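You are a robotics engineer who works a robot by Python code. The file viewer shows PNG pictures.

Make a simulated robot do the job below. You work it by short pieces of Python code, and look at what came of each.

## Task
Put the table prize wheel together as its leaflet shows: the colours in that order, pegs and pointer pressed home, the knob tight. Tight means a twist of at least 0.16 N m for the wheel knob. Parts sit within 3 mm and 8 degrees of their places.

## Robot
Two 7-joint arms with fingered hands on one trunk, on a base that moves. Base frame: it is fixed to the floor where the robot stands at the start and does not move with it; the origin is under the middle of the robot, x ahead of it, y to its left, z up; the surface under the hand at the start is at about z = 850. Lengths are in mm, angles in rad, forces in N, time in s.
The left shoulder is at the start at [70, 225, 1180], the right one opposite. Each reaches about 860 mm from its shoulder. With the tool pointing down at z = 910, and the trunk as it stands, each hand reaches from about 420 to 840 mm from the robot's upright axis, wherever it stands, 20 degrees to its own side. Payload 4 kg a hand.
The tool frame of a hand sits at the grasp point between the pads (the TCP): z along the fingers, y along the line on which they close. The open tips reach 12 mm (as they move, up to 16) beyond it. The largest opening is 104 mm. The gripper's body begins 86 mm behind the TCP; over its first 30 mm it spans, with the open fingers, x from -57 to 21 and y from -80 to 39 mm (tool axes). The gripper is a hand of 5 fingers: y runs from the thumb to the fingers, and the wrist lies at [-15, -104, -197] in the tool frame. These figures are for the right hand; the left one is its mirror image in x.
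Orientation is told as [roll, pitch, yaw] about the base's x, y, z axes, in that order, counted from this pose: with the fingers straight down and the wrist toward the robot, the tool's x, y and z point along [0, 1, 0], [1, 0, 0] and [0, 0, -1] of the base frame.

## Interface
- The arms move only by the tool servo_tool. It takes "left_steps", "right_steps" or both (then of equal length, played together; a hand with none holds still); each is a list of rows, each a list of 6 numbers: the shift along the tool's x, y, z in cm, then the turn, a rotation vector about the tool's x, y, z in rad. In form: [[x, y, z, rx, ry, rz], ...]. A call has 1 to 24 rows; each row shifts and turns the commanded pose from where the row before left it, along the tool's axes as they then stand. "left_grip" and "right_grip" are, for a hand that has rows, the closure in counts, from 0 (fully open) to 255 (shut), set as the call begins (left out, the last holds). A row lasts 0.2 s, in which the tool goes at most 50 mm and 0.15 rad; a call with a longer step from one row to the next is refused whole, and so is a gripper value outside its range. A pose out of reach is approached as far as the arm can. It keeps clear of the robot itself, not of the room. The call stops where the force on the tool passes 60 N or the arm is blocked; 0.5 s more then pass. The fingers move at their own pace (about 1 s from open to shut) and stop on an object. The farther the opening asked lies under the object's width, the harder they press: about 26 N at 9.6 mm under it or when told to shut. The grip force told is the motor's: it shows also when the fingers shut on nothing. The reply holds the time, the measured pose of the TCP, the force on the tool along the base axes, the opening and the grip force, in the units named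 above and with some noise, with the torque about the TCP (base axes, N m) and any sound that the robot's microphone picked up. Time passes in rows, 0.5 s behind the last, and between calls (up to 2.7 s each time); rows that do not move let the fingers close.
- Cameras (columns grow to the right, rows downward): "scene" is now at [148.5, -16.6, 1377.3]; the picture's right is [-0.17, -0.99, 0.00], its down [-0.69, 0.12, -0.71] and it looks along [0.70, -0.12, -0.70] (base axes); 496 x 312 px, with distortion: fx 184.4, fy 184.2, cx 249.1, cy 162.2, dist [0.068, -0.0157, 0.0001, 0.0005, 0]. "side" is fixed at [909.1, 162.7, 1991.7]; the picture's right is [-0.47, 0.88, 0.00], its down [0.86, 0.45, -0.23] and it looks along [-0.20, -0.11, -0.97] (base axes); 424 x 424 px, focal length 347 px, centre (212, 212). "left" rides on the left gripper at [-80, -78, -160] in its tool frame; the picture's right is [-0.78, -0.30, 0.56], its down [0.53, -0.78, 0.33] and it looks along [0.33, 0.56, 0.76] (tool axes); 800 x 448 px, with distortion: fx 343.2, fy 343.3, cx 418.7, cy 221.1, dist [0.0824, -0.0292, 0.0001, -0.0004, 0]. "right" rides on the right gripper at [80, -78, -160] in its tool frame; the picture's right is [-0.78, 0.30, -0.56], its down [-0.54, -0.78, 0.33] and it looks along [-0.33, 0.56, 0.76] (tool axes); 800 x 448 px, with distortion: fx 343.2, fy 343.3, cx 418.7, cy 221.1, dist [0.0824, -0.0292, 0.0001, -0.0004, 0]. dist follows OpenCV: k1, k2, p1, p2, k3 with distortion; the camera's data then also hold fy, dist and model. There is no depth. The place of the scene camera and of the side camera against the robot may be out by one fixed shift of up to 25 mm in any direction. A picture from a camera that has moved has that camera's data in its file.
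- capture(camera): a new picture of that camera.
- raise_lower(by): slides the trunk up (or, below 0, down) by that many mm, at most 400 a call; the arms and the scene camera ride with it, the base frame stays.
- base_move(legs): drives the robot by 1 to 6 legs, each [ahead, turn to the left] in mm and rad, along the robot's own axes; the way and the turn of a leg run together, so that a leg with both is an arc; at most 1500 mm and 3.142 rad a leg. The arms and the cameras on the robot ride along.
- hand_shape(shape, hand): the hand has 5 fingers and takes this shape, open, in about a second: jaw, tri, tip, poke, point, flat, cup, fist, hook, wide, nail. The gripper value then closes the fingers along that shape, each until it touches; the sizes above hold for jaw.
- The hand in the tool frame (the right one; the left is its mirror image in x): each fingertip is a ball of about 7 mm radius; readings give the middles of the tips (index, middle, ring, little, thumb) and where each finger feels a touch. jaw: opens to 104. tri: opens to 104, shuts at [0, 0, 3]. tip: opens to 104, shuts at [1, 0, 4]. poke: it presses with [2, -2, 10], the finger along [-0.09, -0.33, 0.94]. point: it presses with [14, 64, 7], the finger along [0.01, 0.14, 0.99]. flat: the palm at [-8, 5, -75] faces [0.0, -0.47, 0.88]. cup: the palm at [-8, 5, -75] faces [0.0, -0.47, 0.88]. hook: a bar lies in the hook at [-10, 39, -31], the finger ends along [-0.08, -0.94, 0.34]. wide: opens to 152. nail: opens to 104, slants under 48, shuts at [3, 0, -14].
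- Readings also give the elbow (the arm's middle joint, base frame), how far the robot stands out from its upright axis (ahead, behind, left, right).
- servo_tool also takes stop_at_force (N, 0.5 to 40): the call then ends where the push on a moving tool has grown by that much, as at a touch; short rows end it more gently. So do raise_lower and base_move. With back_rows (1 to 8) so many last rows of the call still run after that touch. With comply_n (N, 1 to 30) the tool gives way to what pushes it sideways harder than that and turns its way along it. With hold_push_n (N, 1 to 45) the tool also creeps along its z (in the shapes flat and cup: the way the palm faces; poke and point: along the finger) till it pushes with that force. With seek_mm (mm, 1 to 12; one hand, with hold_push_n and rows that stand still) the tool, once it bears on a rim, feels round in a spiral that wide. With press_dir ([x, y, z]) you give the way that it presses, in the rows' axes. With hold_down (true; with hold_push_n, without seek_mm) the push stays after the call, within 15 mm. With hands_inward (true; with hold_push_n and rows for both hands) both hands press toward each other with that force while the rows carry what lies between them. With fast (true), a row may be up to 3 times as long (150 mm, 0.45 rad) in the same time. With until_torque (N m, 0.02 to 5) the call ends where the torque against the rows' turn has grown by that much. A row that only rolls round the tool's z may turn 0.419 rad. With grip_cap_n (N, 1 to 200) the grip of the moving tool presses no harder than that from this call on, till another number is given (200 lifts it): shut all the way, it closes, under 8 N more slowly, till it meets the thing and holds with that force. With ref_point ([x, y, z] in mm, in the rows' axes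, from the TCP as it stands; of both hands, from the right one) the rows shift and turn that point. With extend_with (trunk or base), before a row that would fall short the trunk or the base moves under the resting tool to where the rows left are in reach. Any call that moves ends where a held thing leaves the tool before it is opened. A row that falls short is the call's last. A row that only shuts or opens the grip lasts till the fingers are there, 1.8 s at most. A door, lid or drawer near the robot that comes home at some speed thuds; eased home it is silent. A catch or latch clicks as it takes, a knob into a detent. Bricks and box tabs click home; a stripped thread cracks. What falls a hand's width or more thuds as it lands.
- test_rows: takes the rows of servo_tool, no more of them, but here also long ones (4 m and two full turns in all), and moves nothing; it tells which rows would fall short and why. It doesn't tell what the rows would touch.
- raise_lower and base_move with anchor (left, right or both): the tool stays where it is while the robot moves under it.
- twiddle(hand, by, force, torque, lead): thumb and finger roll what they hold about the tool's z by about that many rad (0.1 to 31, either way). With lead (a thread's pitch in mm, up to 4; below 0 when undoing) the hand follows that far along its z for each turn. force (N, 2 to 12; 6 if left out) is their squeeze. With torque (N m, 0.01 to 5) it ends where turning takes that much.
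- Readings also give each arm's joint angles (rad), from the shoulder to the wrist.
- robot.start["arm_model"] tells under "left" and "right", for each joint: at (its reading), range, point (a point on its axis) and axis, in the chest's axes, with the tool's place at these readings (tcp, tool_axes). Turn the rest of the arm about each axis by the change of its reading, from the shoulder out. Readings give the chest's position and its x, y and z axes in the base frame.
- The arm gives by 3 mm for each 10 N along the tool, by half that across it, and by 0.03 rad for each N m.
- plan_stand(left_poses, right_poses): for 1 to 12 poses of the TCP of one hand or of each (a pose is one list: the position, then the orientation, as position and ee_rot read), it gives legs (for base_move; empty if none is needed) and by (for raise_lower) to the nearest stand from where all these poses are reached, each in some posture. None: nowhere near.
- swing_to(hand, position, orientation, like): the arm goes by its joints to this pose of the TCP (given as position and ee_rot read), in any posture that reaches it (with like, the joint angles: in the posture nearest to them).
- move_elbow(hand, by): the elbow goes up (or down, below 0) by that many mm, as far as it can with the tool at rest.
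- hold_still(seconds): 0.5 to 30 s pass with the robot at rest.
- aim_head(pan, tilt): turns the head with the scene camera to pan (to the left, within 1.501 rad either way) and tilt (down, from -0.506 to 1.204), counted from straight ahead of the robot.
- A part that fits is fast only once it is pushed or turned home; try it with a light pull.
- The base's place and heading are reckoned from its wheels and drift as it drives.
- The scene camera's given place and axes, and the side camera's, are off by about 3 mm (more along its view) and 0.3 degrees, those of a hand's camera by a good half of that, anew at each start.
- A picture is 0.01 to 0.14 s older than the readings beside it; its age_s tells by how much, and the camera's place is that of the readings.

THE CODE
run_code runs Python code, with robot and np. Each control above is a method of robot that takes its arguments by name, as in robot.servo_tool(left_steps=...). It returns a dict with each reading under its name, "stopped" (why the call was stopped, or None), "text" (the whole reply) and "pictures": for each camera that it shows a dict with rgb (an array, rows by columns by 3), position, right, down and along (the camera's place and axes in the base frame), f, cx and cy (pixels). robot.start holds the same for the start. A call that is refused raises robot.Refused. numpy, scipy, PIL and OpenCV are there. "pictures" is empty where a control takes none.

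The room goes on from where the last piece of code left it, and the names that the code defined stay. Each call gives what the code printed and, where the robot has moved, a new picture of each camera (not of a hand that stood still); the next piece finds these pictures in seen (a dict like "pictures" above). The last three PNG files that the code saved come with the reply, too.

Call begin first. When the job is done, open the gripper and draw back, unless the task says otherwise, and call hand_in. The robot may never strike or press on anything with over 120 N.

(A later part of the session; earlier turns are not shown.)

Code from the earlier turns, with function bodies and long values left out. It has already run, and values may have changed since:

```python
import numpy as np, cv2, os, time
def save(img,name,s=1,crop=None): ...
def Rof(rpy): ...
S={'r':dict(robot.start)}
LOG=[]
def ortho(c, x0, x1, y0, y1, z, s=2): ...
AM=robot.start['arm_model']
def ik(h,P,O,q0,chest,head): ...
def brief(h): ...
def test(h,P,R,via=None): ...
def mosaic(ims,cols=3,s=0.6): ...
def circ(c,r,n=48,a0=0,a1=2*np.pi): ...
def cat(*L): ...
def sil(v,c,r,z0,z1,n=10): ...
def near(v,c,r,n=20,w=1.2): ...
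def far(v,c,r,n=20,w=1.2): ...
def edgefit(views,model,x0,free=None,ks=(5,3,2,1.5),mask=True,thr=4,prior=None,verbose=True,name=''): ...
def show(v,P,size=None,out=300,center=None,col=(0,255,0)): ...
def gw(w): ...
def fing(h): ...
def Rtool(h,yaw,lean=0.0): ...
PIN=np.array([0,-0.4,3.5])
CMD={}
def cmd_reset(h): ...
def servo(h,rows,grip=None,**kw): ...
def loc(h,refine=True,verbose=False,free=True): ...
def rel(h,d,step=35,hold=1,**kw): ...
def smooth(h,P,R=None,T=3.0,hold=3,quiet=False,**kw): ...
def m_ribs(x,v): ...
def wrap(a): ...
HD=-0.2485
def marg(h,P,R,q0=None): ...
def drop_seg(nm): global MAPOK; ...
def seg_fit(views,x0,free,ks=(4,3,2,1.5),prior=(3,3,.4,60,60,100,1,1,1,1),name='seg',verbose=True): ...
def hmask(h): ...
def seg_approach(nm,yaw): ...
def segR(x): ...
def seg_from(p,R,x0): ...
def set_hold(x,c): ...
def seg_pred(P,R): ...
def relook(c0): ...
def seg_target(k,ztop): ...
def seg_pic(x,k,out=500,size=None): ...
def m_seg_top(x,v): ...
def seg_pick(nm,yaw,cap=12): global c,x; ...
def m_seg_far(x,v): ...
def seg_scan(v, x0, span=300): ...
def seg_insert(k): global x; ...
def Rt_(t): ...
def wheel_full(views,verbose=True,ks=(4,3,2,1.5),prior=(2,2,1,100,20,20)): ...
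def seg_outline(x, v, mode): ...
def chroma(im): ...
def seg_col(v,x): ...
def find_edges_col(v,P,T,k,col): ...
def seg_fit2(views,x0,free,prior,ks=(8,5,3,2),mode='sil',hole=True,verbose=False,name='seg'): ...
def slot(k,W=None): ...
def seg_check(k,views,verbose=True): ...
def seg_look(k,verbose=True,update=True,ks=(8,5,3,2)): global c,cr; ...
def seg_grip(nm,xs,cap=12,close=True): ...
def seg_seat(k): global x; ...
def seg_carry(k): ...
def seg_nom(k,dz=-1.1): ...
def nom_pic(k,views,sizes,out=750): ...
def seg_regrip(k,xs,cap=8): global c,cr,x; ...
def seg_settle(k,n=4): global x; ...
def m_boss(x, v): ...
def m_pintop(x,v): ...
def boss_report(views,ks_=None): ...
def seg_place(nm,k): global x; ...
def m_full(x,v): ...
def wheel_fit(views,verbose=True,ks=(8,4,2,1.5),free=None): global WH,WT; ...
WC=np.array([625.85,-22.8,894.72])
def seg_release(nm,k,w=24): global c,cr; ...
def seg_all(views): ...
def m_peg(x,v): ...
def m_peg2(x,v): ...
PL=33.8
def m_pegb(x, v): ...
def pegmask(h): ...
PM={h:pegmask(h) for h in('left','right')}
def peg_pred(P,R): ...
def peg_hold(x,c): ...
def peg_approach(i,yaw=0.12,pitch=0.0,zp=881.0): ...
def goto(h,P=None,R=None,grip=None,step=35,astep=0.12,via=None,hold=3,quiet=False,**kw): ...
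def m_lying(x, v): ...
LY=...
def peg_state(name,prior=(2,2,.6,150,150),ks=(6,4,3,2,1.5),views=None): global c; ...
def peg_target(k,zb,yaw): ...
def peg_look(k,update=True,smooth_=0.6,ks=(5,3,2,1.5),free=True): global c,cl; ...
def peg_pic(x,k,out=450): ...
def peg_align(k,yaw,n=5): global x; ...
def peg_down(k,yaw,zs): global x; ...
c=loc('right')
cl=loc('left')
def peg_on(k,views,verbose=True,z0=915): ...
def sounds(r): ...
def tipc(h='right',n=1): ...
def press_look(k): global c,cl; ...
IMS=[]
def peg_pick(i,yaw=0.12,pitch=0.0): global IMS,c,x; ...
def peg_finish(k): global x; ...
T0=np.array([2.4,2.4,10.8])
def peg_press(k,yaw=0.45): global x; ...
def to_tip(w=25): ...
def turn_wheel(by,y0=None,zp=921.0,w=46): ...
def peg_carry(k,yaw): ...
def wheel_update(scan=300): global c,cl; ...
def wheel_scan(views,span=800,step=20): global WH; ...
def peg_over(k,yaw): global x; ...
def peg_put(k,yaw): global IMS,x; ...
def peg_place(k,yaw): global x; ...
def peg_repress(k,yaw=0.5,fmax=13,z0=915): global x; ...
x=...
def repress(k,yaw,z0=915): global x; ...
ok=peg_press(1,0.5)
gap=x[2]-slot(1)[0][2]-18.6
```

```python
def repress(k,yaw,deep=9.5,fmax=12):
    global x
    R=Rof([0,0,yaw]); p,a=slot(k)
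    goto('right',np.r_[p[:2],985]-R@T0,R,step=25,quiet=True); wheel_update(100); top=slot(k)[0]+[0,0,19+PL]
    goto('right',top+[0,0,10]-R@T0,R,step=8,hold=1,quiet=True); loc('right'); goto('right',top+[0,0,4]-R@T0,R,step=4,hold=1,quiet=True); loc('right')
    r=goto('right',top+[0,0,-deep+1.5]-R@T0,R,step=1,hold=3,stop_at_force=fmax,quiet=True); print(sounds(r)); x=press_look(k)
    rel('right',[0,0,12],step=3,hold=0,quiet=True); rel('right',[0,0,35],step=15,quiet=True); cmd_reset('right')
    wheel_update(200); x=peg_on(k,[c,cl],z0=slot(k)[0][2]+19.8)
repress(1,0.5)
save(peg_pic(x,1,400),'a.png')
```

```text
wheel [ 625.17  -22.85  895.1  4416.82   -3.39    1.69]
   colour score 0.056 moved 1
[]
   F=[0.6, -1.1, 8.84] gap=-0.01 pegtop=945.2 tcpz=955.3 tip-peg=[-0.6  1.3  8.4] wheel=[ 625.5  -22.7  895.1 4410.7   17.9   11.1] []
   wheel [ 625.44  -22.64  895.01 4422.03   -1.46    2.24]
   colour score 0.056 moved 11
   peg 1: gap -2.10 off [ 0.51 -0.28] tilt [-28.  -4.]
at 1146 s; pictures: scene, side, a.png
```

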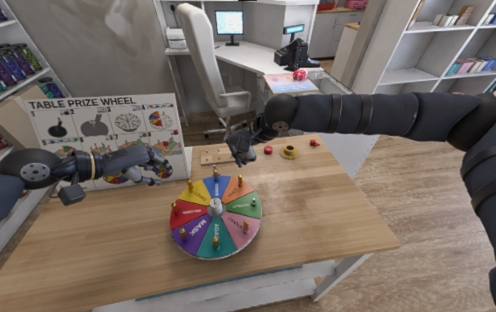

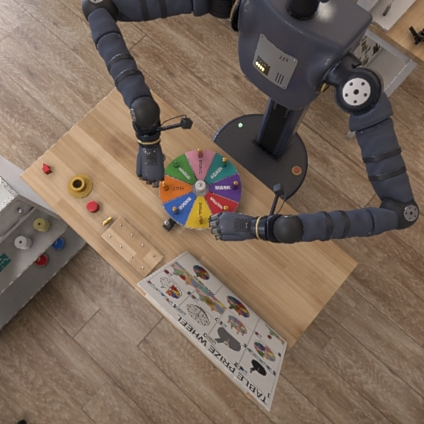

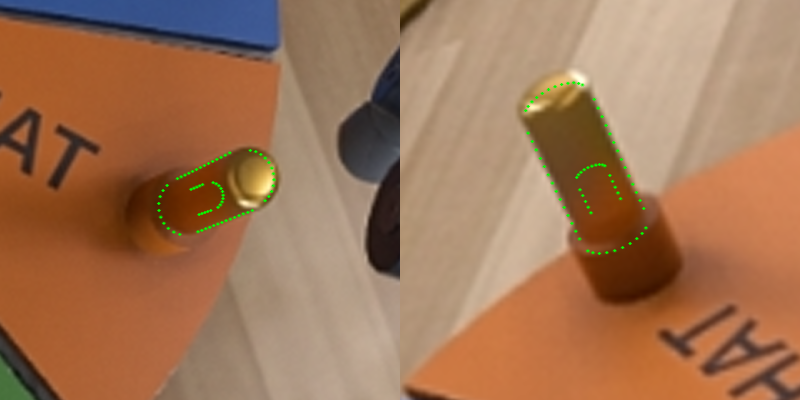

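```python
print(LY)
to_tip(24)
def T_(P,R,via=None,n=150,h='right'): 
    t=test(h,P,R,via); return t[:n].replace('\n',' | ') if not t.startswith('every') else 'ok'
for ln in (-0.3,-0.45,-0.6):
    R=Rtool('right',1.22,ln); P=np.array([860,-246,859.])-R@PIN
    print(ln,T_(P,R,via=[([780,-220,990],Rof([0,0,0.8])),(P+[0,0,60],R)]))
CH=np.array(S['r']['chest position']); print(CH, np.round(S['r']['right_joint angles'],2), np.array(AM['right']['range']).round(2).tolist())
def marg2(h,P,R,q0=None):
    q0=np.array(S['r'][h+'_joint angles']) if q0 is None else q0
    q,e=ik(h,P,R,q0,CH,HD); rg=np.array(AM[h]['range']); return np.round(e,2),round(float(np.min(np.minimum(q-rg[:,0],rg[:,1]-q))),2),q.round(2)
```

```text
[ 858.746 -246.868 -454.223  857.2  ]
-0.3 ok
-0.45 ok
-0.6 ok
[ 172.2   61.3 1203.9] [ 1.63  0.69 -1.67  1.89  1.25 -0.94  0.58] [[-1.15, 2.97], [-0.4, 2.57], [-2.57, 2.57], [0.03, 2.51], [-2.86, 2.86], [-2.01, 2.01], [-3.0, 3.0]]
at 1150 s; pictures: scene, right, side
```

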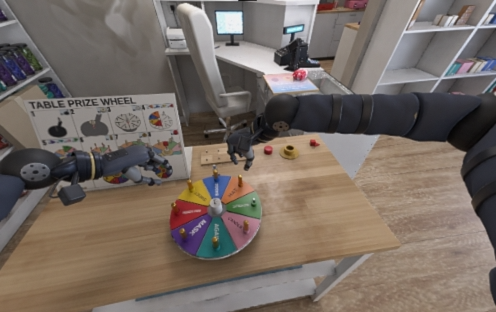

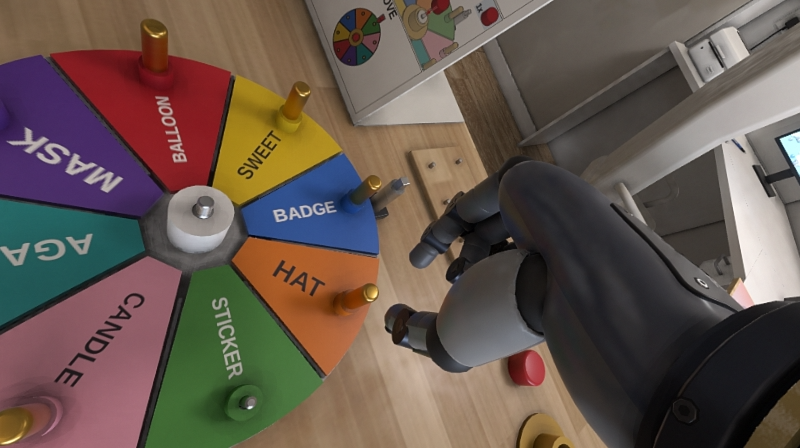

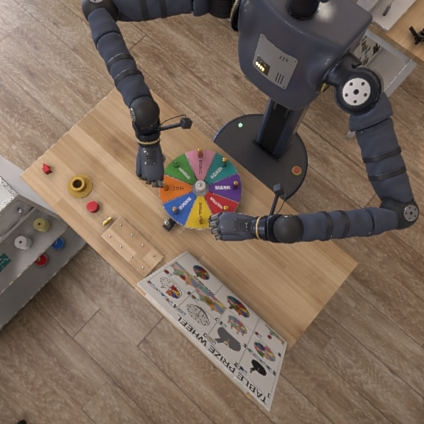

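```python
def pose(p,yaw,ln,h='right'):
    R=Rtool(h,yaw,ln); return np.array(p,float)-R@PIN,R
for spot in ([600,-330],[650,-280]):
  for y1 in (0.0,0.4,0.8):
    a=pose(spot+[858.5],y1,0.65); b=pose(spot+[960],y1,0.65)
    print(spot,'pick yaw',y1,T_(*a,via=[b]),marg2('right',*a))
spot=[620,-310]; a=pose(spot+[858.5],0.4,0.65); b=pose(spot+[960],0.4,0.65)
for tg in ([848,-199,881],[700,-280,871],[620,-310,871],[594,-130,940]):
  for y2 in (0.0,0.4,0.8,1.2,1.6):
    e=pose(tg,y2,-0.92); d=pose(np.array(tg)+[0,0,60],y2,-0.92)
    print(tg,'put yaw',y2,T_(*e,via=[b,a,b,pose(spot+[980],(0.4+y2)/2,0),d],n=120),marg2('right',*e))
```

```text
[600, -330] pick yaw 0.0 ok (np.float64(0.01), 0.7, array([ 0.93,  1.23, -1.36,  1.63,  2.16, -0.52, -0.19]))
[600, -330] pick yaw 0.4 ok (np.float64(0.0), 0.62, array([ 0.92,  1.05, -1.22,  1.34,  2.24, -1.  , -0.57]))
[600, -330] pick yaw 0.8 ok (np.float64(0.04), 0.59, array([ 1.05,  0.84, -1.25,  1.01,  2.22, -1.41, -0.87]))
[650, -280] pick yaw 0.0 ok (np.float64(0.0), 0.92, array([ 1.  ,  1.07, -1.4 ,  1.6 ,  1.93, -0.49,  0.07]))
[650, -280] pick yaw 0.4 ok (np.float64(0.01), 0.74, array([ 0.96,  0.89, -1.2 ,  1.28,  2.12, -0.97, -0.44]))
[650, -280] pick yaw 0.8 ok (np.float64(0.0), 0.59, array([ 1.05,  0.66, -1.15,  0.91,  2.09, -1.42, -0.79]))
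[848, -199, 881] put yaw 0.0 ok (np.float64(0.0), 0.29, array([ 1.43, -0.11, -2.1 ,  0.81,  0.69, -1.26,  0.8 ]))
[848, -199, 881] put yaw 0.4 ok (np.float64(0.0), 0.54, array([ 1.46,  0.16, -2.03,  1.22,  0.4 , -1.07,  0.74]))
[848, -199, 881] put yaw 0.8 ok (np.float64(0.0), 0.69, array([ 1.38,  0.4 , -1.87,  1.38,  0.2 , -0.72,  0.48]))
[848, -199, 881] put yaw 1.2 ok (np.float64(0.0), 0.75, array([ 1.35,  0.53, -1.82,  1.35,  0.44, -0.24, -0.03]))
[848, -199, 881] put yaw 1.6 ok (np.float64(0.0), 0.33, array([ 1.55,  0.44, -2.24,  1.11,  0.44,  0.41,  0.06]))
[700, -280, 871] put yaw 0.0 ok (np.float64(0.0), 0.43, array([ 1.48,  0.39, -2.09,  1.67,  0.44, -1.57,  1.06]))
[700, -280, 871] put yaw 0.4 ok (np.float64(0.0), 0.55, array([ 1.4 ,  0.64, -2.01,  1.87,  0.12, -1.3 ,  0.82]))
[700, -280, 871] put yaw 0.8 ok (np.float64(0.0), 0.58, array([ 1.26,  0.88, -1.84,  1.93, -0.05, -0.83,  0.51]))
[700, -280, 871] put yaw 1.2 ok (np.float64(0.0), 0.67, array([ 1.14,  1.03, -1.67,  1.84,  0.2 , -0.27, -0.02]))
[700, -280, 871] put yaw 1.6 ok (np.float64(0.0), 0.34, array([ 1.58,  0.94, -2.23,  1.62,  0.33,  0.33, -0.13]))
[620, -310, 871] put yaw 0.0 ok (np.float64(0.0), 0.31, array([ 1.45,  0.59, -2.11,  1.97,  0.32, -1.7 ,  1.11]))
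[620, -310, 871] put yaw 0.4 ok (np.float64(0.0), 0.39, array([ 1.34,  0.86, -2.03,  2.13, -0.03, -1.37,  0.82]))
[620, -310, 871] put yaw 0.8 ok (np.float64(0.0), 0.36, array([ 1.19,  1.12, -1.86,  2.15, -0.21, -0.83,  0.55]))
[620, -310, 871] put yaw 1.2 ok (np.float64(0.01), 0.48, array([ 0.97,  1.27, -1.57,  2.03,  0.03, -0.22,  0.06]))
[620, -310, 871] put yaw 1.6 ok (np.float64(0.0), 0.27, array([ 1.62,  1.19, -2.3 ,  1.81,  0.2 ,  0.34, -0.14]))
[594, -130, 940] put yaw 0.0 ok (np.float64(0.0), 0.05, array([ 1.68,  0.03, -2.09,  1.98,  0.87, -1.96,  1.42]))
[594, -130, 940] put yaw 0.4 ok (np.float64(0.0), 0.14, array([ 1.59,  0.24, -2.07,  2.22,  0.44, -1.87,  1.12]))
[594, -130, 940] put yaw 0.8 ok (np.float64(0.0), 0.13, array([ 1.47,  0.55, -2.03,  2.39,  0.07, -1.54,  0.72]))
[594, -130, 940] put yaw 1.2 ok (np.float64(0.0), 0.1, array([ 1.32,  0.89, -1.87,  2.42,  0.  , -0.95,  0.31]))
[594, -130, 940] put yaw 1.6 ok (np.float64(0.0), 0.22, array([ 1.42,  1.06, -1.91,  2.3 ,  0.37, -0.33, -0.21]))
at 1150 s; pictures: scene, side
```

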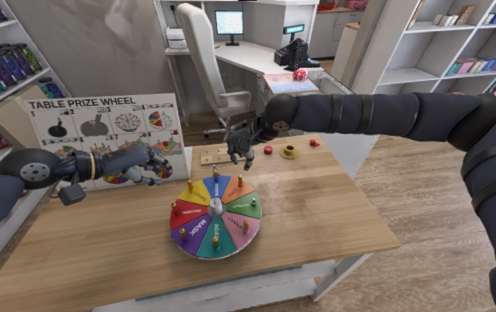

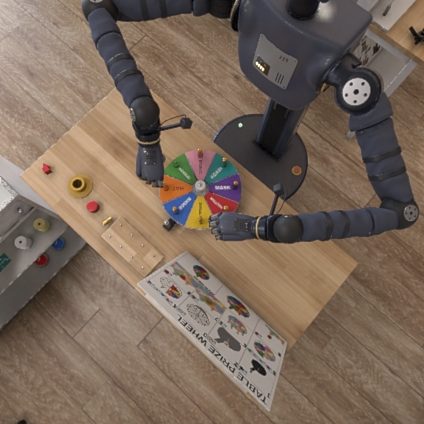

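```python
yw=LY[2]/1000+np.pi/2; P,R=pose([LY[0],LY[1],858.5],yw,-0.35)
goto('right',P+[0,0,45],R,via=[(np.array([760,-200,1000.]),Rof([0,0,0.8])),(P+[0,0,90],R)]); c=loc('right',verbose=True); c['mask']=PM['right']
ly=edgefit([c],m_lying,LY,free=[0,1,2],ks=(6,4,3,2,1.5),name='lying')
save(np.hstack([show(c,m_lying(ly,c)[0],size=140,out=560),show(c,m_lying(ly,c)[0],size=140,out=560,col=None)]),'a.png')
save(ortho(c,800,920,-330,-190,857,4),'b.png')
```

```text
r p=[ 857.2 -244.4  903.2] rpy=[-0.345, -0.005, 1.117] F=[ 0.5 -0.1  0.5] T=[ 0.   -0.02  0.  ] w=24.6 gf=0.1 stop=None
r loc [ 857.32 -244.55  903.07] [-0.3462, -0.0057, 1.117] d [-0.25  0.35  0.02] n 15 sd [0.28 0.27 0.32]
lying [ 857.7  -247.29 -410.68  857.2 ] views 1 n 44 med 0.21
at 1153 s; pictures: scene, right, side, a.png, b.png
```

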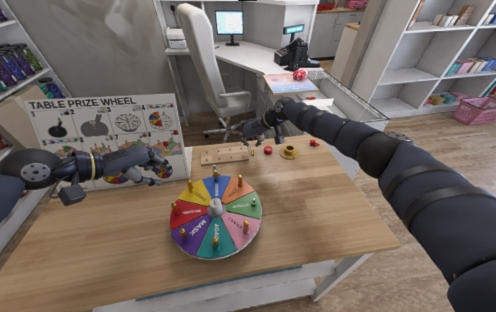

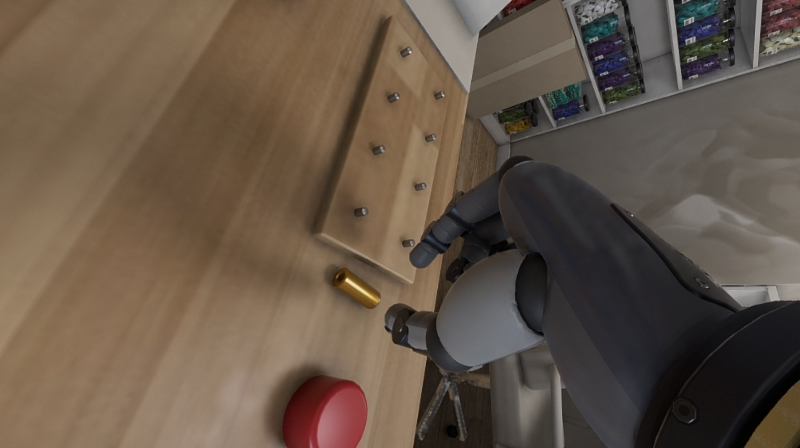

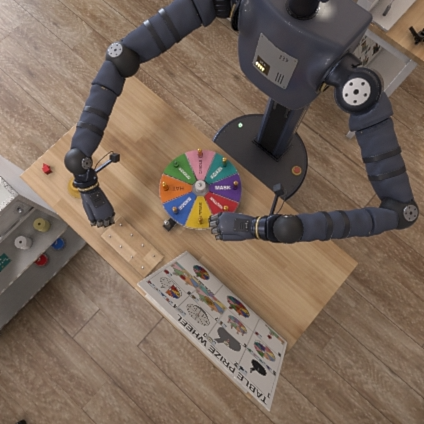

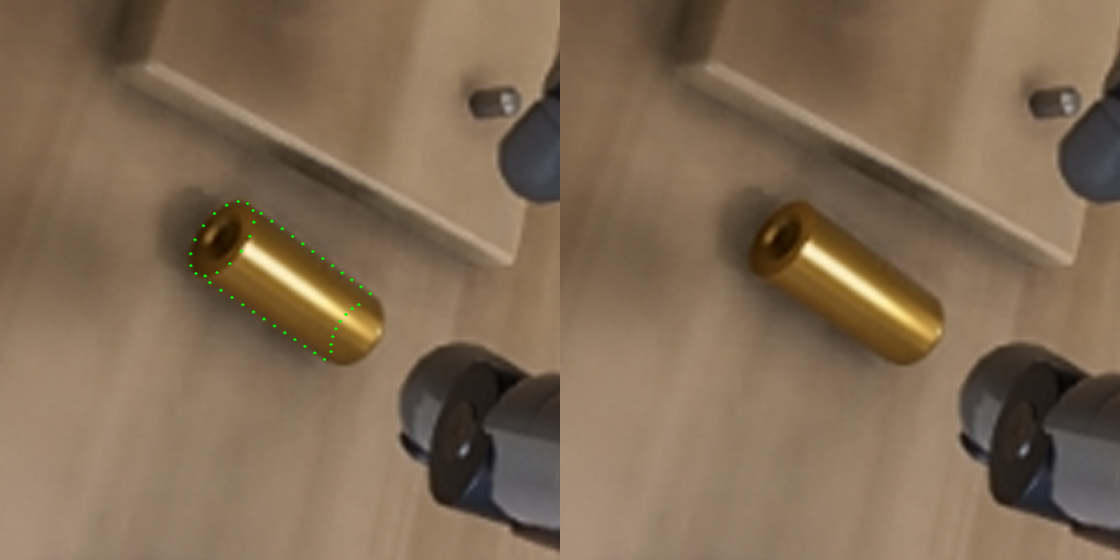

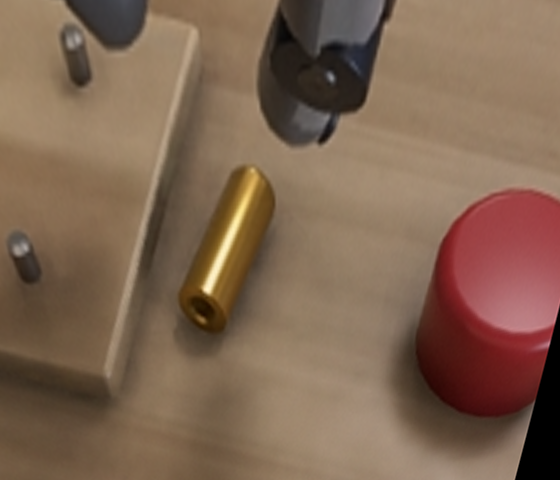

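```python
def m_lying(x,v):
    a=x[2]/1000; d=np.array([np.cos(a),np.sin(a),0]); C=np.array([x[0],x[1],x[3]]); Rl=np.array([np.cross([0,0,1],d),[0,0,1],d]).T
    vv={'position':Rl.T@(v['position']-C)}; s=vv['position'][2]
    L=[sil(vv,[0,0],6.33,-14,13,12)]
    L+= [circ([0,0,-PL/2],6.2,16)] if s<-PL/2-10 else [near(vv,[0,0,-PL/2],6.3,8,1.0)]
    L+= [near(vv,[0,0,PL/2-.5],5.3,8,1.0)] if s<0 else [far(vv,[0,0,PL/2-1],5.75,8,1.0)]
    P,T=cat(*L); return P@Rl.T+C,T@Rl.T
LV1=c
ly=edgefit([c],m_lying,ly,free=[0,1,2],ks=(3,2,1.5),name='lying')
R=Rof([0,0,ly[2]/1000]); pinE=np.array([0,-1.0,3.5]); P=np.r_[ly[:2],858.5]-R@pinE
print(T_(P,R,via=[(P+[0,0,70],R)]))
goto('right',P+[0,0,45],R,grip=gw(48),via=[(P+[0,0,70],R)]); c=loc('right',verbose=True); c['mask']=PM['right']; print(fing('right'))
ly=edgefit([c,LV1],m_lying,ly,free=[0,1,2,3],ks=(4,3,2,1.5),name='lying')
save(np.hstack([show(v,m_lying(ly,v)[0],size=140,out=560) for v in (c,LV1)]),'a.png')
```

```text
lying [ 857.56 -247.19 -406.23  857.2 ] views 1 n 47 med 0.16
ok
r p=[ 858.2 -249.   907.4] rpy=[-0.006, 0.001, -0.407] F=[ 0.1 -0.5 -0.2] T=[ 0.04 -0.02  0.01] w=44.3 gf=0.1 stop=None
r loc [ 859.11 -249.37  907.17] [-0.0052, 0.0014, -0.4054] d [ 0.12 -0.2   0.27] n 92 sd [0.19 0.18 0.33]
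tips=[[0.2, 30.8, 5.4], [-9.4, -3.7, -46.9], [-25.2, -6.4, -55.4], [-36.0, -8.2, -62.2], [0.3, -31.8, 3.8]] touch=None
lying [ 857.86 -246.92 -410.26  856.5 ] views 2 n 95 med 0.33
at 1156 s; pictures: scene, right, side, a.png
```

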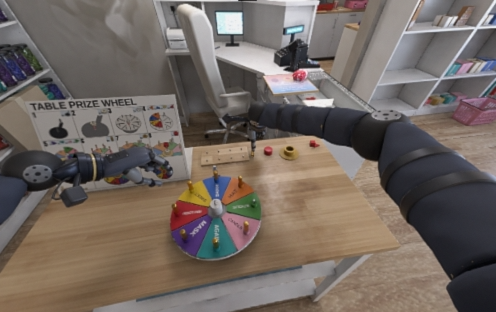

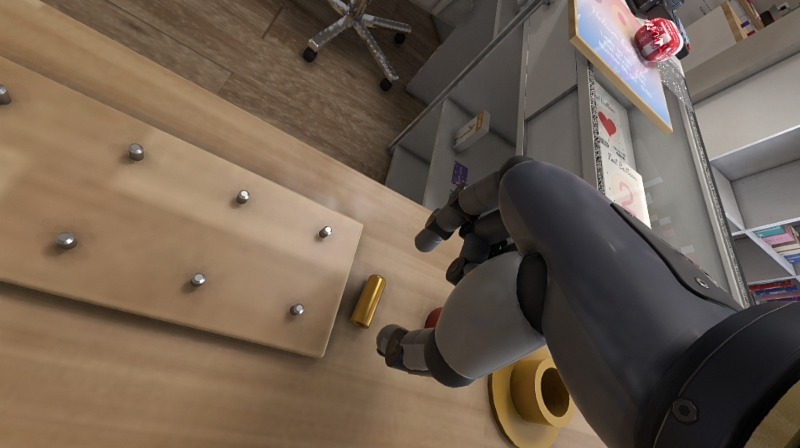

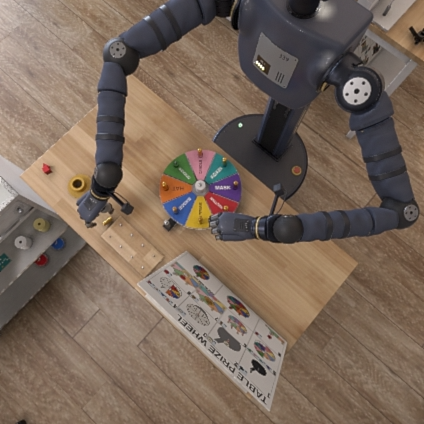

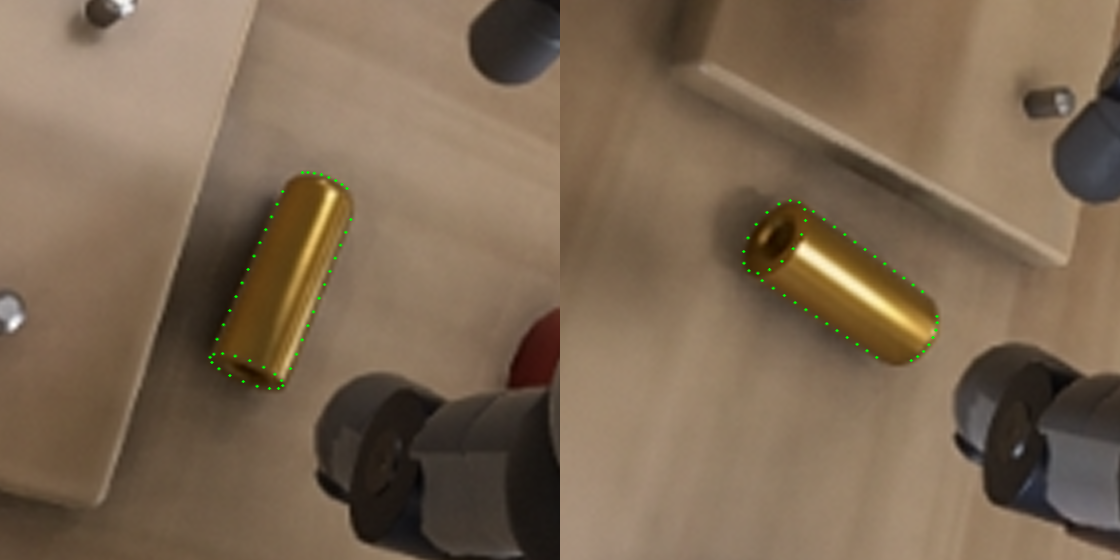

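```python
R=Rof([0,-0.025,ly[2]/1000]); pinE=np.array([0.2,-0.6,4.5]); P=np.r_[857.8,-247.0,858.5]-R@pinE
goto('right',P+[0,0,20],R,step=10,hold=1,quiet=True); c=loc('right',verbose=True)
goto('right',P+[0,0,5],R,step=5,hold=1,quiet=True,stop_at_force=3); c=loc('right',verbose=True); print(brief('right'))
r=goto('right',P+[0,0,-3.5],R,step=0.7,hold=2,stop_at_force=2.0); c=loc('right',verbose=True); print(fing('right'))
```

```text
r loc [ 857.71 -247.92  885.47] [0.0027, -0.0228, -0.4059] d [-0.24 -0.25 -0.04] n 64 sd [0.35 0.33 0.36]
r loc [ 858.52 -247.    870.  ] [0.0035, -0.0224, -0.4147] d [-0.52  0.1  -0.12] n 55 sd [0.15 0.14 0.36]
r p=[ 858.9 -246.7  870.5] rpy=[0.002, -0.022, -0.417] F=[ 0.  -0.1 -0.3] T=[-0.02  0.    0.01] w=44.3 gf=0.1 stop=None
r p=[ 859.8 -248.7  862.3] rpy=[0.002, -0.022, -0.417] F=[ 0.2  0.4 -0.1] T=[-0.01  0.03 -0.01] w=46.1 gf=0.1 stop=stopped in row 10 (right hand): the force on the tool changed by as much as was asked; the commanded pose now lies on the row's line, as far along as the tool got
r loc [ 859.35 -247.96  862.68] [0.0029, -0.0215, -0.4145] d [0.06 0.23 0.33] n 51 sd [0.36 0.36 0.35]
tips=[[0.2, 30.8, 5.4], [-9.4, -3.7, -46.9], [-25.2, -6.4, -55.4], [-36.0, -8.2, -62.2], [0.6, -30.8, 2.9]] touch=None
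at 1161 s; pictures: scene, right, side
```

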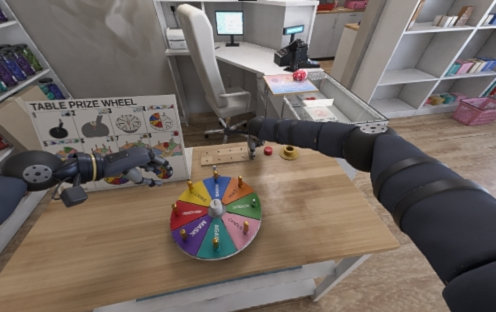

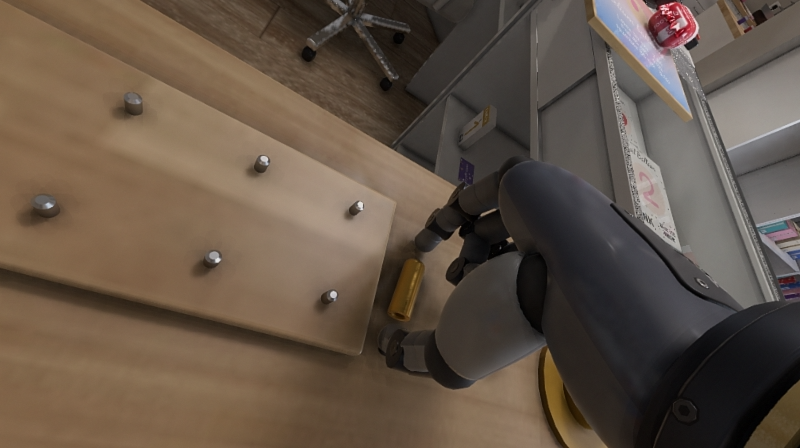

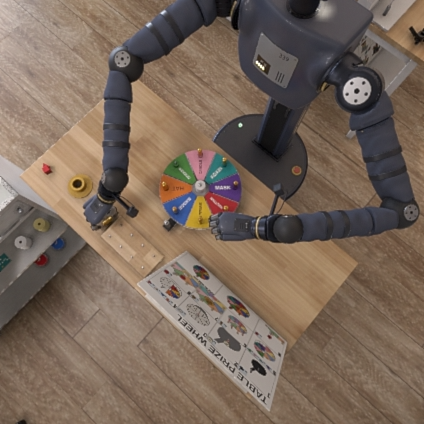

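```python
def ly_state(name,x0,free=(0,1,2,3),out=400):
    global c
    c=loc('right',free=False); c['mask']=PM['right']; x=edgefit([c],m_lying,x0,free=list(free),prior=(2,2,60,0.5),ks=(4,3,2,1.5),verbose=False); r=LOG[-1]
    it=c['R'].T@(np.array([x[0],x[1],x[3]])-c['P'])
    print(name,x.round(1),'in tool',it.round(2),'tcp',c['P'].round(1),'F',r['right_wrist_force'],'gf',r['right_grip_force'],'tips',r['right_fingertips'][0],r['right_fingertips'][4],'touch',(r.get('right_touch') or [0]*5)[::4])
    IMS.append(show(c,m_lying(x,c)[0],size=130,out=out)); return x
IMS=[]; ly[3]=857.0
l0=ly_state('open',ly,free=(0,1,2))
rel('right',[0,0,0.5],step=1,quiet=True)
servo('right',[[0]*6]*6,255,grip_cap_n=3.5); l1=ly_state('shut',l0,free=(0,1,2))
rel('right',[0,0,2.5],step=1.3,quiet=True); l2=ly_state('up',l1+[0,0,0,2.5])
save(np.hstack(IMS),'a.png')
```

```text
open [ 857.8 -246.8 -409.9  857. ] in tool [ 0.42 -1.99  5.66] tcp [ 859.3 -248.   862.7] F [0.2, 0.4, -0.1] gf 0.1 tips [0.2, 30.8, 5.4] [0.6, -30.8, 2.9] touch [0, 0]
shut [ 855.8 -247.4 -359.5  857. ] in tool [-0.32 -2.73  7.14] tcp [ 858.3 -248.2  864.2] F [0.4, 0.5, -0.3] gf 3.5 tips [-0.2, 19.3, 3.3] [-0.4, -24.1, 3.0] touch [[-0.1, 14.9, 3.0], [0.1, -19.5, 1.2]]
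up [ 855.4 -245.1 -364.6  859.4] in tool [ 0.2  -3.35  6.15] tcp [ 858.3 -246.6  865.6] F [0.0, 0.3, -0.4] gf 3.4 tips [-0.2, 19.3, 3.3] [-0.4, -24.1, 3.0] touch [[0.3, 14.9, 3.6], [0.0, -18.6, 1.2]]
at 1165 s; pictures: scene, right, side, a.png
```

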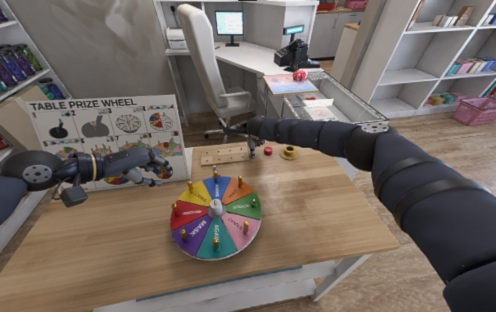

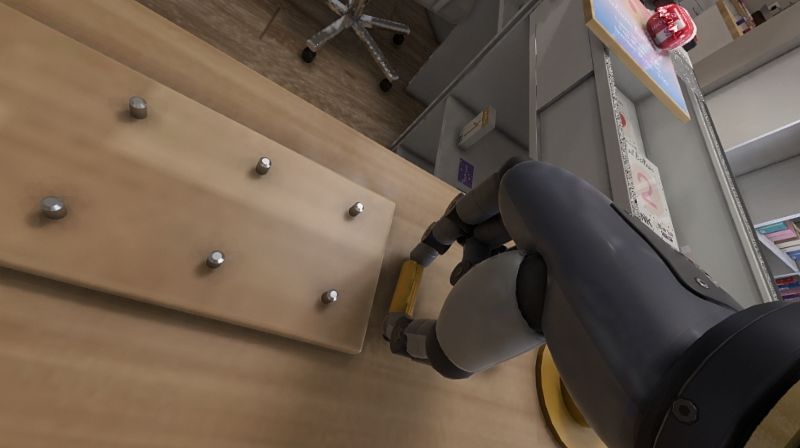

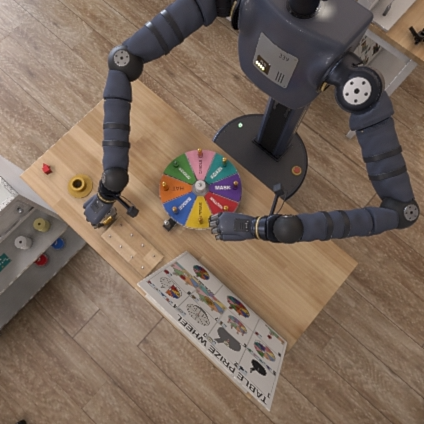

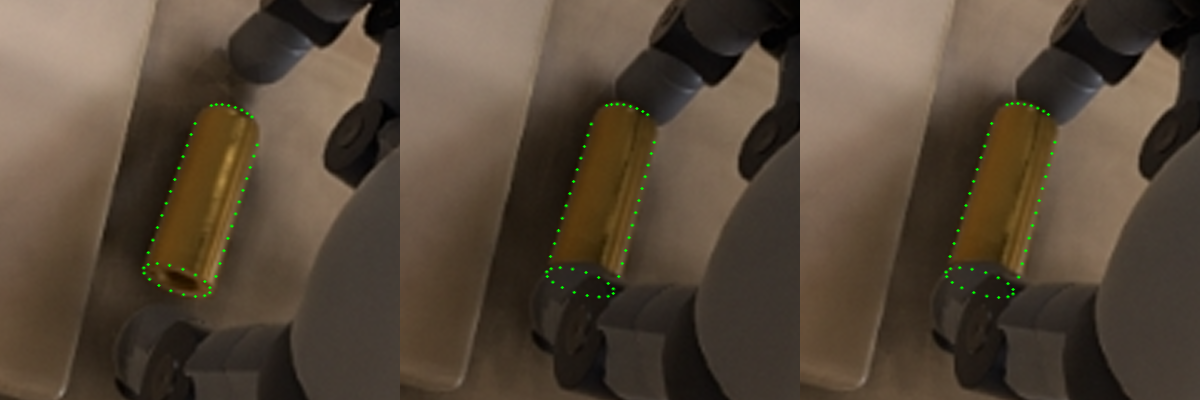

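```python
z=CMD['right']['P'][2]+0.5
w1=(np.array([780,-240,z]),Rof([0,-0.025,-0.5])); w2=(np.array([640,-310,z]),Rof([0,-0.025,-1.15]))
print(T_(*w2,via=[w1]))
smooth('right',*w1,T=2.0); l3=ly_state('mid',np.r_[(CMD['right']['P']+CMD['right']['R']@[0,-3.3,6.2])[:2],-450,z-6.2])
smooth('right',*w2,T=3.0); l3=ly_state('end',np.r_[(CMD['right']['P']+CMD['right']['R']@[0,-3.3,6.2])[:2],-1100,z-6.2])
save(np.hstack(IMS[-2:]),'a.png')
```

```text
ok
r p=[ 779.9 -240.1  867.8] rpy=[-0.004, -0.025, -0.495] F=[-0.4  0.4 -0.7] T=[-0.03  0.   -0.01] w=26.1 gf=3.2 stop=None
mid [ 777.4 -238.9 -433.1  860. ] in tool [-0.38 -2.85  7.07] tcp [ 780.  -239.8  867.2] F [-0.4, 0.4, -0.7] gf 3.2 tips [-0.2, 19.3, 3.3] [-0.4, -24.1, 3.0] touch [[0.0, 14.7, 3.9], [-0.1, -18.7, 1.9]]
r p=[ 638.1 -309.8  867.1] rpy=[0.004, -0.033, -1.149] F=[-1.1  0.5 -0.3] T=[0.   0.01 0.03] w=26.1 gf=3.7 stop=None
end [  636.5  -307.3 -1090.    859.9] in tool [-0.73 -2.37  7.37] tcp [ 638.  -308.9  867.3] F [-1.1, 0.5, -0.3] gf 3.7 tips [-0.2, 19.3, 3.3] [-0.4, -24.1, 3.0] touch [[-0.2, 15.3, 3.6], [0.2, -19.5, 2.2]]
at 1171 s; pictures: scene, right, side, a.png
```

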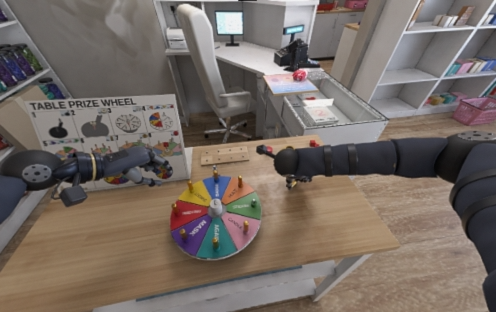

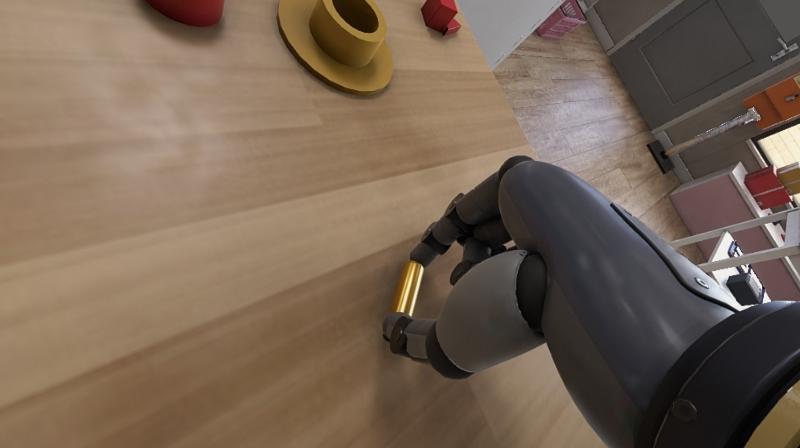

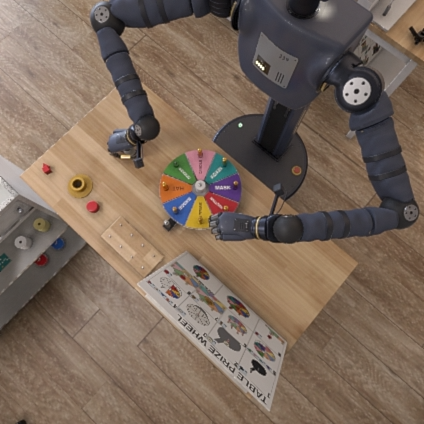

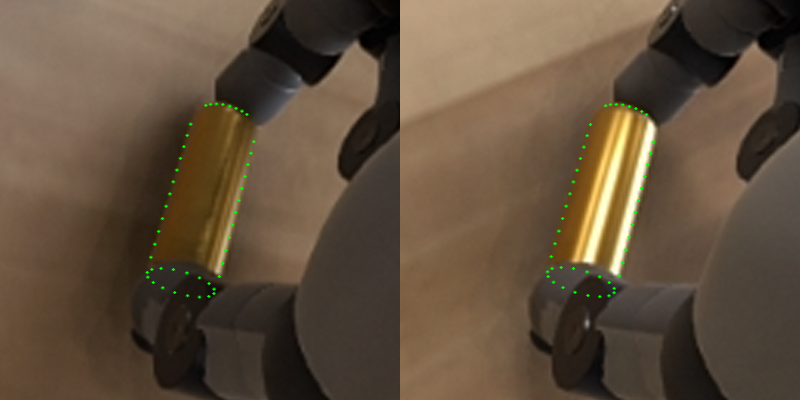

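```python
r=goto('right',CMD['right']['P']+[0,0,-3.5],None,step=0.7,hold=2,stop_at_force=1.5)
servo('right',[[0]*6]*3,gw(46)); IMS=[]; l3[3]=857.0; l4=ly_state('down',l3,free=(0,1,2)); LV1=c
rel('right',[0,0,15],step=4,hold=0,quiet=True); rel('right',[0,0,45],step=15,quiet=True); l4=ly_state('above',l4,free=(0,1,2)); LV2=c
y1=l4[2]/1000+np.pi/2; dvec=np.array([np.cos(l4[2]/1000),np.sin(l4[2]/1000),0]); gp=np.r_[l4[:2],857.6]+dvec*3.5
P,R=pose(gp,y1,0.65); print(y1,T_(P,R,via=[(P+[0,0,70],R)]))
goto('right',P+[0,0,50],R,grip=gw(25),via=[(P+[0,0,80],Rof([0,0,y1])),(P+[0,0,80],R)]); l5=ly_state('lean',l4,free=(0,1,2))
print(test('right',P,R))
save(np.hstack(IMS),'a.png')
```

```text
r p=[ 639.6 -310.8  862.5] rpy=[0.004, -0.033, -1.149] F=[0.6 0.7 0.1] T=[ 0.01  0.03 -0.01] w=26.0 gf=4.1 stop=stopped in row 7 (right hand): the force on the tool changed by as much as was asked; the commanded pose now lies on the row's line, as far along as the tool got
down [  635.4  -310.2 -1114.4   857. ] in tool [-3.88 -2.21  5.65] tcp [ 639.8 -310.5  862.7] F [-0.5, -0.1, -0.1] gf 0.0 tips [-0.3, 29.6, 3.3] [0.5, -30.2, 1.5] touch [0, 0]
above [  634.4  -311.  -1118.7   857. ] in tool [-4.08 -3.58 64.95] tcp [ 638.5 -310.8  922. ] F [0.3, -0.6, -0.2] gf 0.0 tips [-0.3, 29.6, 3.3] [-0.4, -31.1, 2.4] touch [0, 0]
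0.4521257490348525 ok
r p=[ 635.8 -316.5  910.1] rpy=[0.646, -0.002, 0.456] F=[-0.3  0.2  0.2] T=[ 0.01 -0.01  0.01] w=24.0 gf=0.0 stop=None
lean [  634.1  -312.2 -1122.7   857. ] in tool [-29.77  -0.28  44.36] tcp [ 635.5 -314.9  910.3] F [-0.3, 0.2, 0.2] gf 0.0 tips [0.8, 18.8, 3.4] [-0.2, -19.6, 2.6] touch [0, 0]
every row is in reach
right fingertips at the last pose, as now bent (base frame): [[654.0, -303.0, 859.0], [650.0, -348.0, 894.0], [655.0, -366.0, 890.0], [660.0, -378.0, 889.0], [619.0, -322.0, 859.0]]
at 1182 s; pictures: scene, right, side, a.png
```

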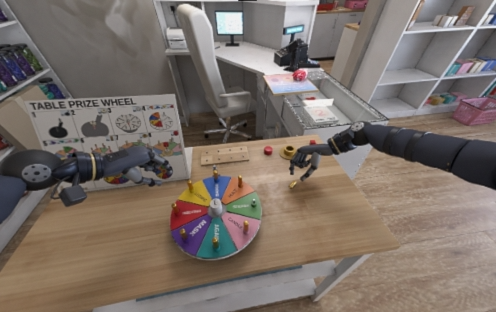

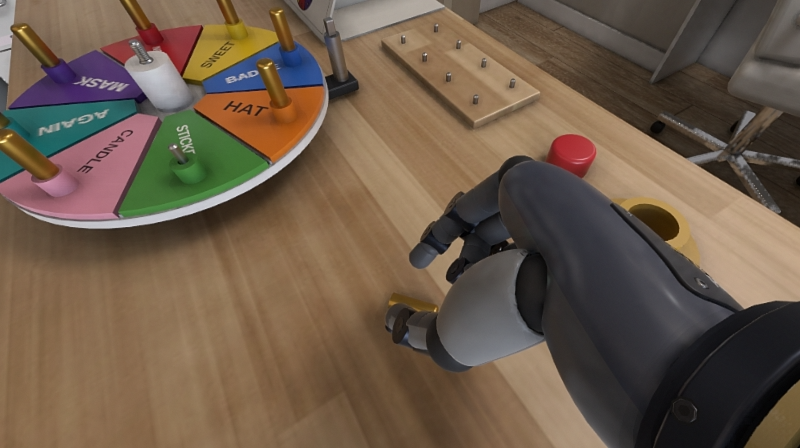

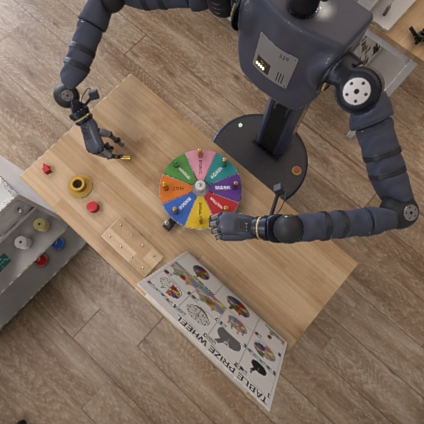

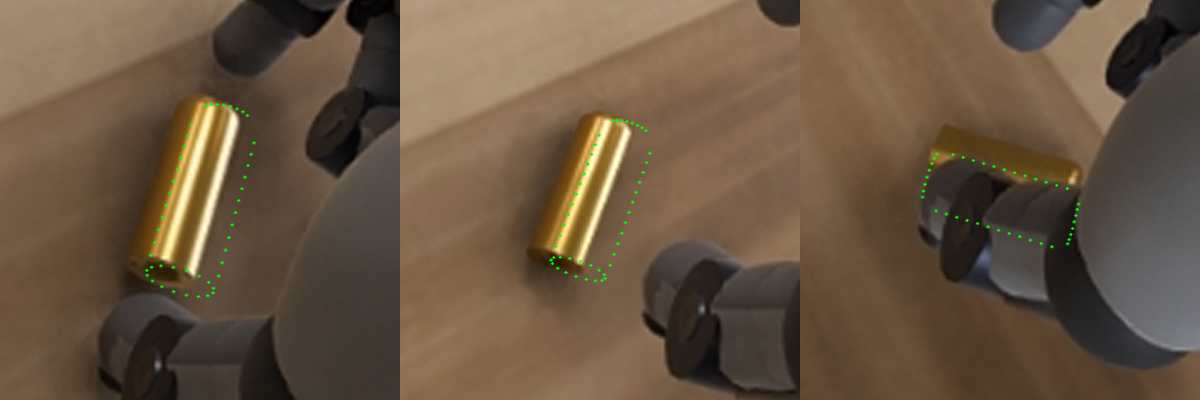

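```python
ims=[]
for v,d in ((LV1,4),(LV2,5),(c,9)):
    x0=l4+np.r_[d*np.cos(.45),d*np.sin(.45),0,0]
    xx=edgefit([v],m_lying,x0,free=[0,1,2],ks=(3,2,1.5),name='ly'); ims.append(show(v,m_lying(xx,v)[0],size=110,out=420))
save(np.hstack(ims),'a.png')
```

```text
Traceback (most recent call last):
  File "code128", line 4, in <module>
    xx=edgefit([v],m_lying,x0,free=[0,1,2],ks=(3,2,1.5),name='ly'); ims.append(show(v,m_lying(xx,v)[0],size=110,out=420))
  File "code16", line 47, in edgefit
    r=least_squares(res,x[free],loss='cauchy',f_scale=max(0.3,k/5),diff_step=None,x_scale=1.0); x[free]=r.x
  File "code16", line 44, in res
    r=[(((proj(v,model(xx,v)[0])-q)*n).sum(1)*w)[ok] for v,q,n,ok,w in D]
          ~~~~~~~~~~~~~~~~~~~~~~^~
ValueError: operands could not be broadcast together with shapes (40,2) (48,2)
at 1182 s; pictures: none, as the robot has not moved
```

```python
def m_lying(x,v):
    a=x[2]/1000; d=np.array([np.cos(a),np.sin(a),0]); C=np.array([x[0],x[1],x[3]]); Rl=np.array([np.cross([0,0,1],d),[0,0,1],d]).T
    vv={'position':Rl.T@(v['position']-C)}
    P,T=cat(sil(vv,[0,0],6.33,-14,13,12),far(vv,[0,0,-PL/2],6.2,8,1.0) if v.get('endside',1)>0 else near(vv,[0,0,-PL/2],6.2,8,1.0),near(vv,[0,0,PL/2-.5],5.3,8,1.0) if v.get('endside',1)>0 else far(vv,[0,0,PL/2-.5],5.3,8,1.0))
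    return P@Rl.T+C,T@Rl.T
ims=[]
for v,d in ((LV1,4),(LV2,5),(c,9)):
    x0=l4+np.r_[d*np.cos(.45),d*np.sin(.45),0,0]
    xx=edgefit([v],m_lying,x0,free=[0,1,2],ks=(3,2,1.5),name='ly'); ims.append(show(v,m_lying(xx,v)[0],size=110,out=420))
save(np.hstack(ims),'a.png')
```

```text
ly [  638.98  -307.98 -1092.48   857.  ] views 1 n 23 med 0.23
ly [  639.69  -307.68 -1124.11   857.  ] views 1 n 37 med 0.39
ly [  637.46  -298.37 -1052.96   857.  ] views 1 n 11 med 0.6
at 1182 s; pictures: a.png
```

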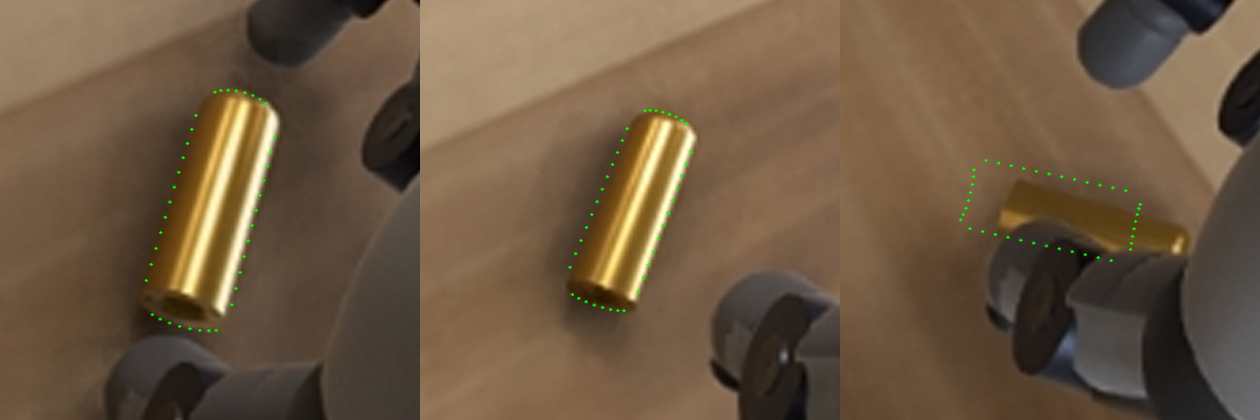

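```python
l4=np.array([639.2,-308.2,-1110,857.0]); LV3=c
y1=l4[2]/1000+np.pi/2; dvec=np.array([np.cos(l4[2]/1000),np.sin(l4[2]/1000),0]); gp=np.r_[l4[:2],857.6]+dvec*3.5
P,R=pose(gp,y1,0.65)
goto('right',P-R[:,2]*28-R[:,0]*8,R,step=12); c=loc('right',verbose=True); c['mask']=PM['right']
xx=edgefit([c],m_lying,l4,free=[0,1,2],ks=(3,2,1.5),name='ly')
save(np.hstack([show(LV3,m_lying(l4,LV3)[0],size=110,out=420),show(c,m_lying(l4,c)[0],size=110,out=420),show(c,m_lying(xx,c)[0],size=110,out=420)]),'a.png')
```

```text
r p=[ 651.8 -331.7  877.5] rpy=[0.649, -0.003, 0.465] F=[ 0.6 -1.1  0.5] T=[-0.01 -0.01  0.02] w=24.0 gf=0.0 stop=None
r loc [ 651.78 -331.01  878.12] [0.6493, -0.0014, 0.4652] d [0.22 0.61 0.73] n 14 sd [0.2  0.23 0.25]
ly [  639.03  -308.11 -1113.95   857.  ] views 1 n 30 med 0.25
at 1183 s; pictures: scene, right, side, a.png
```

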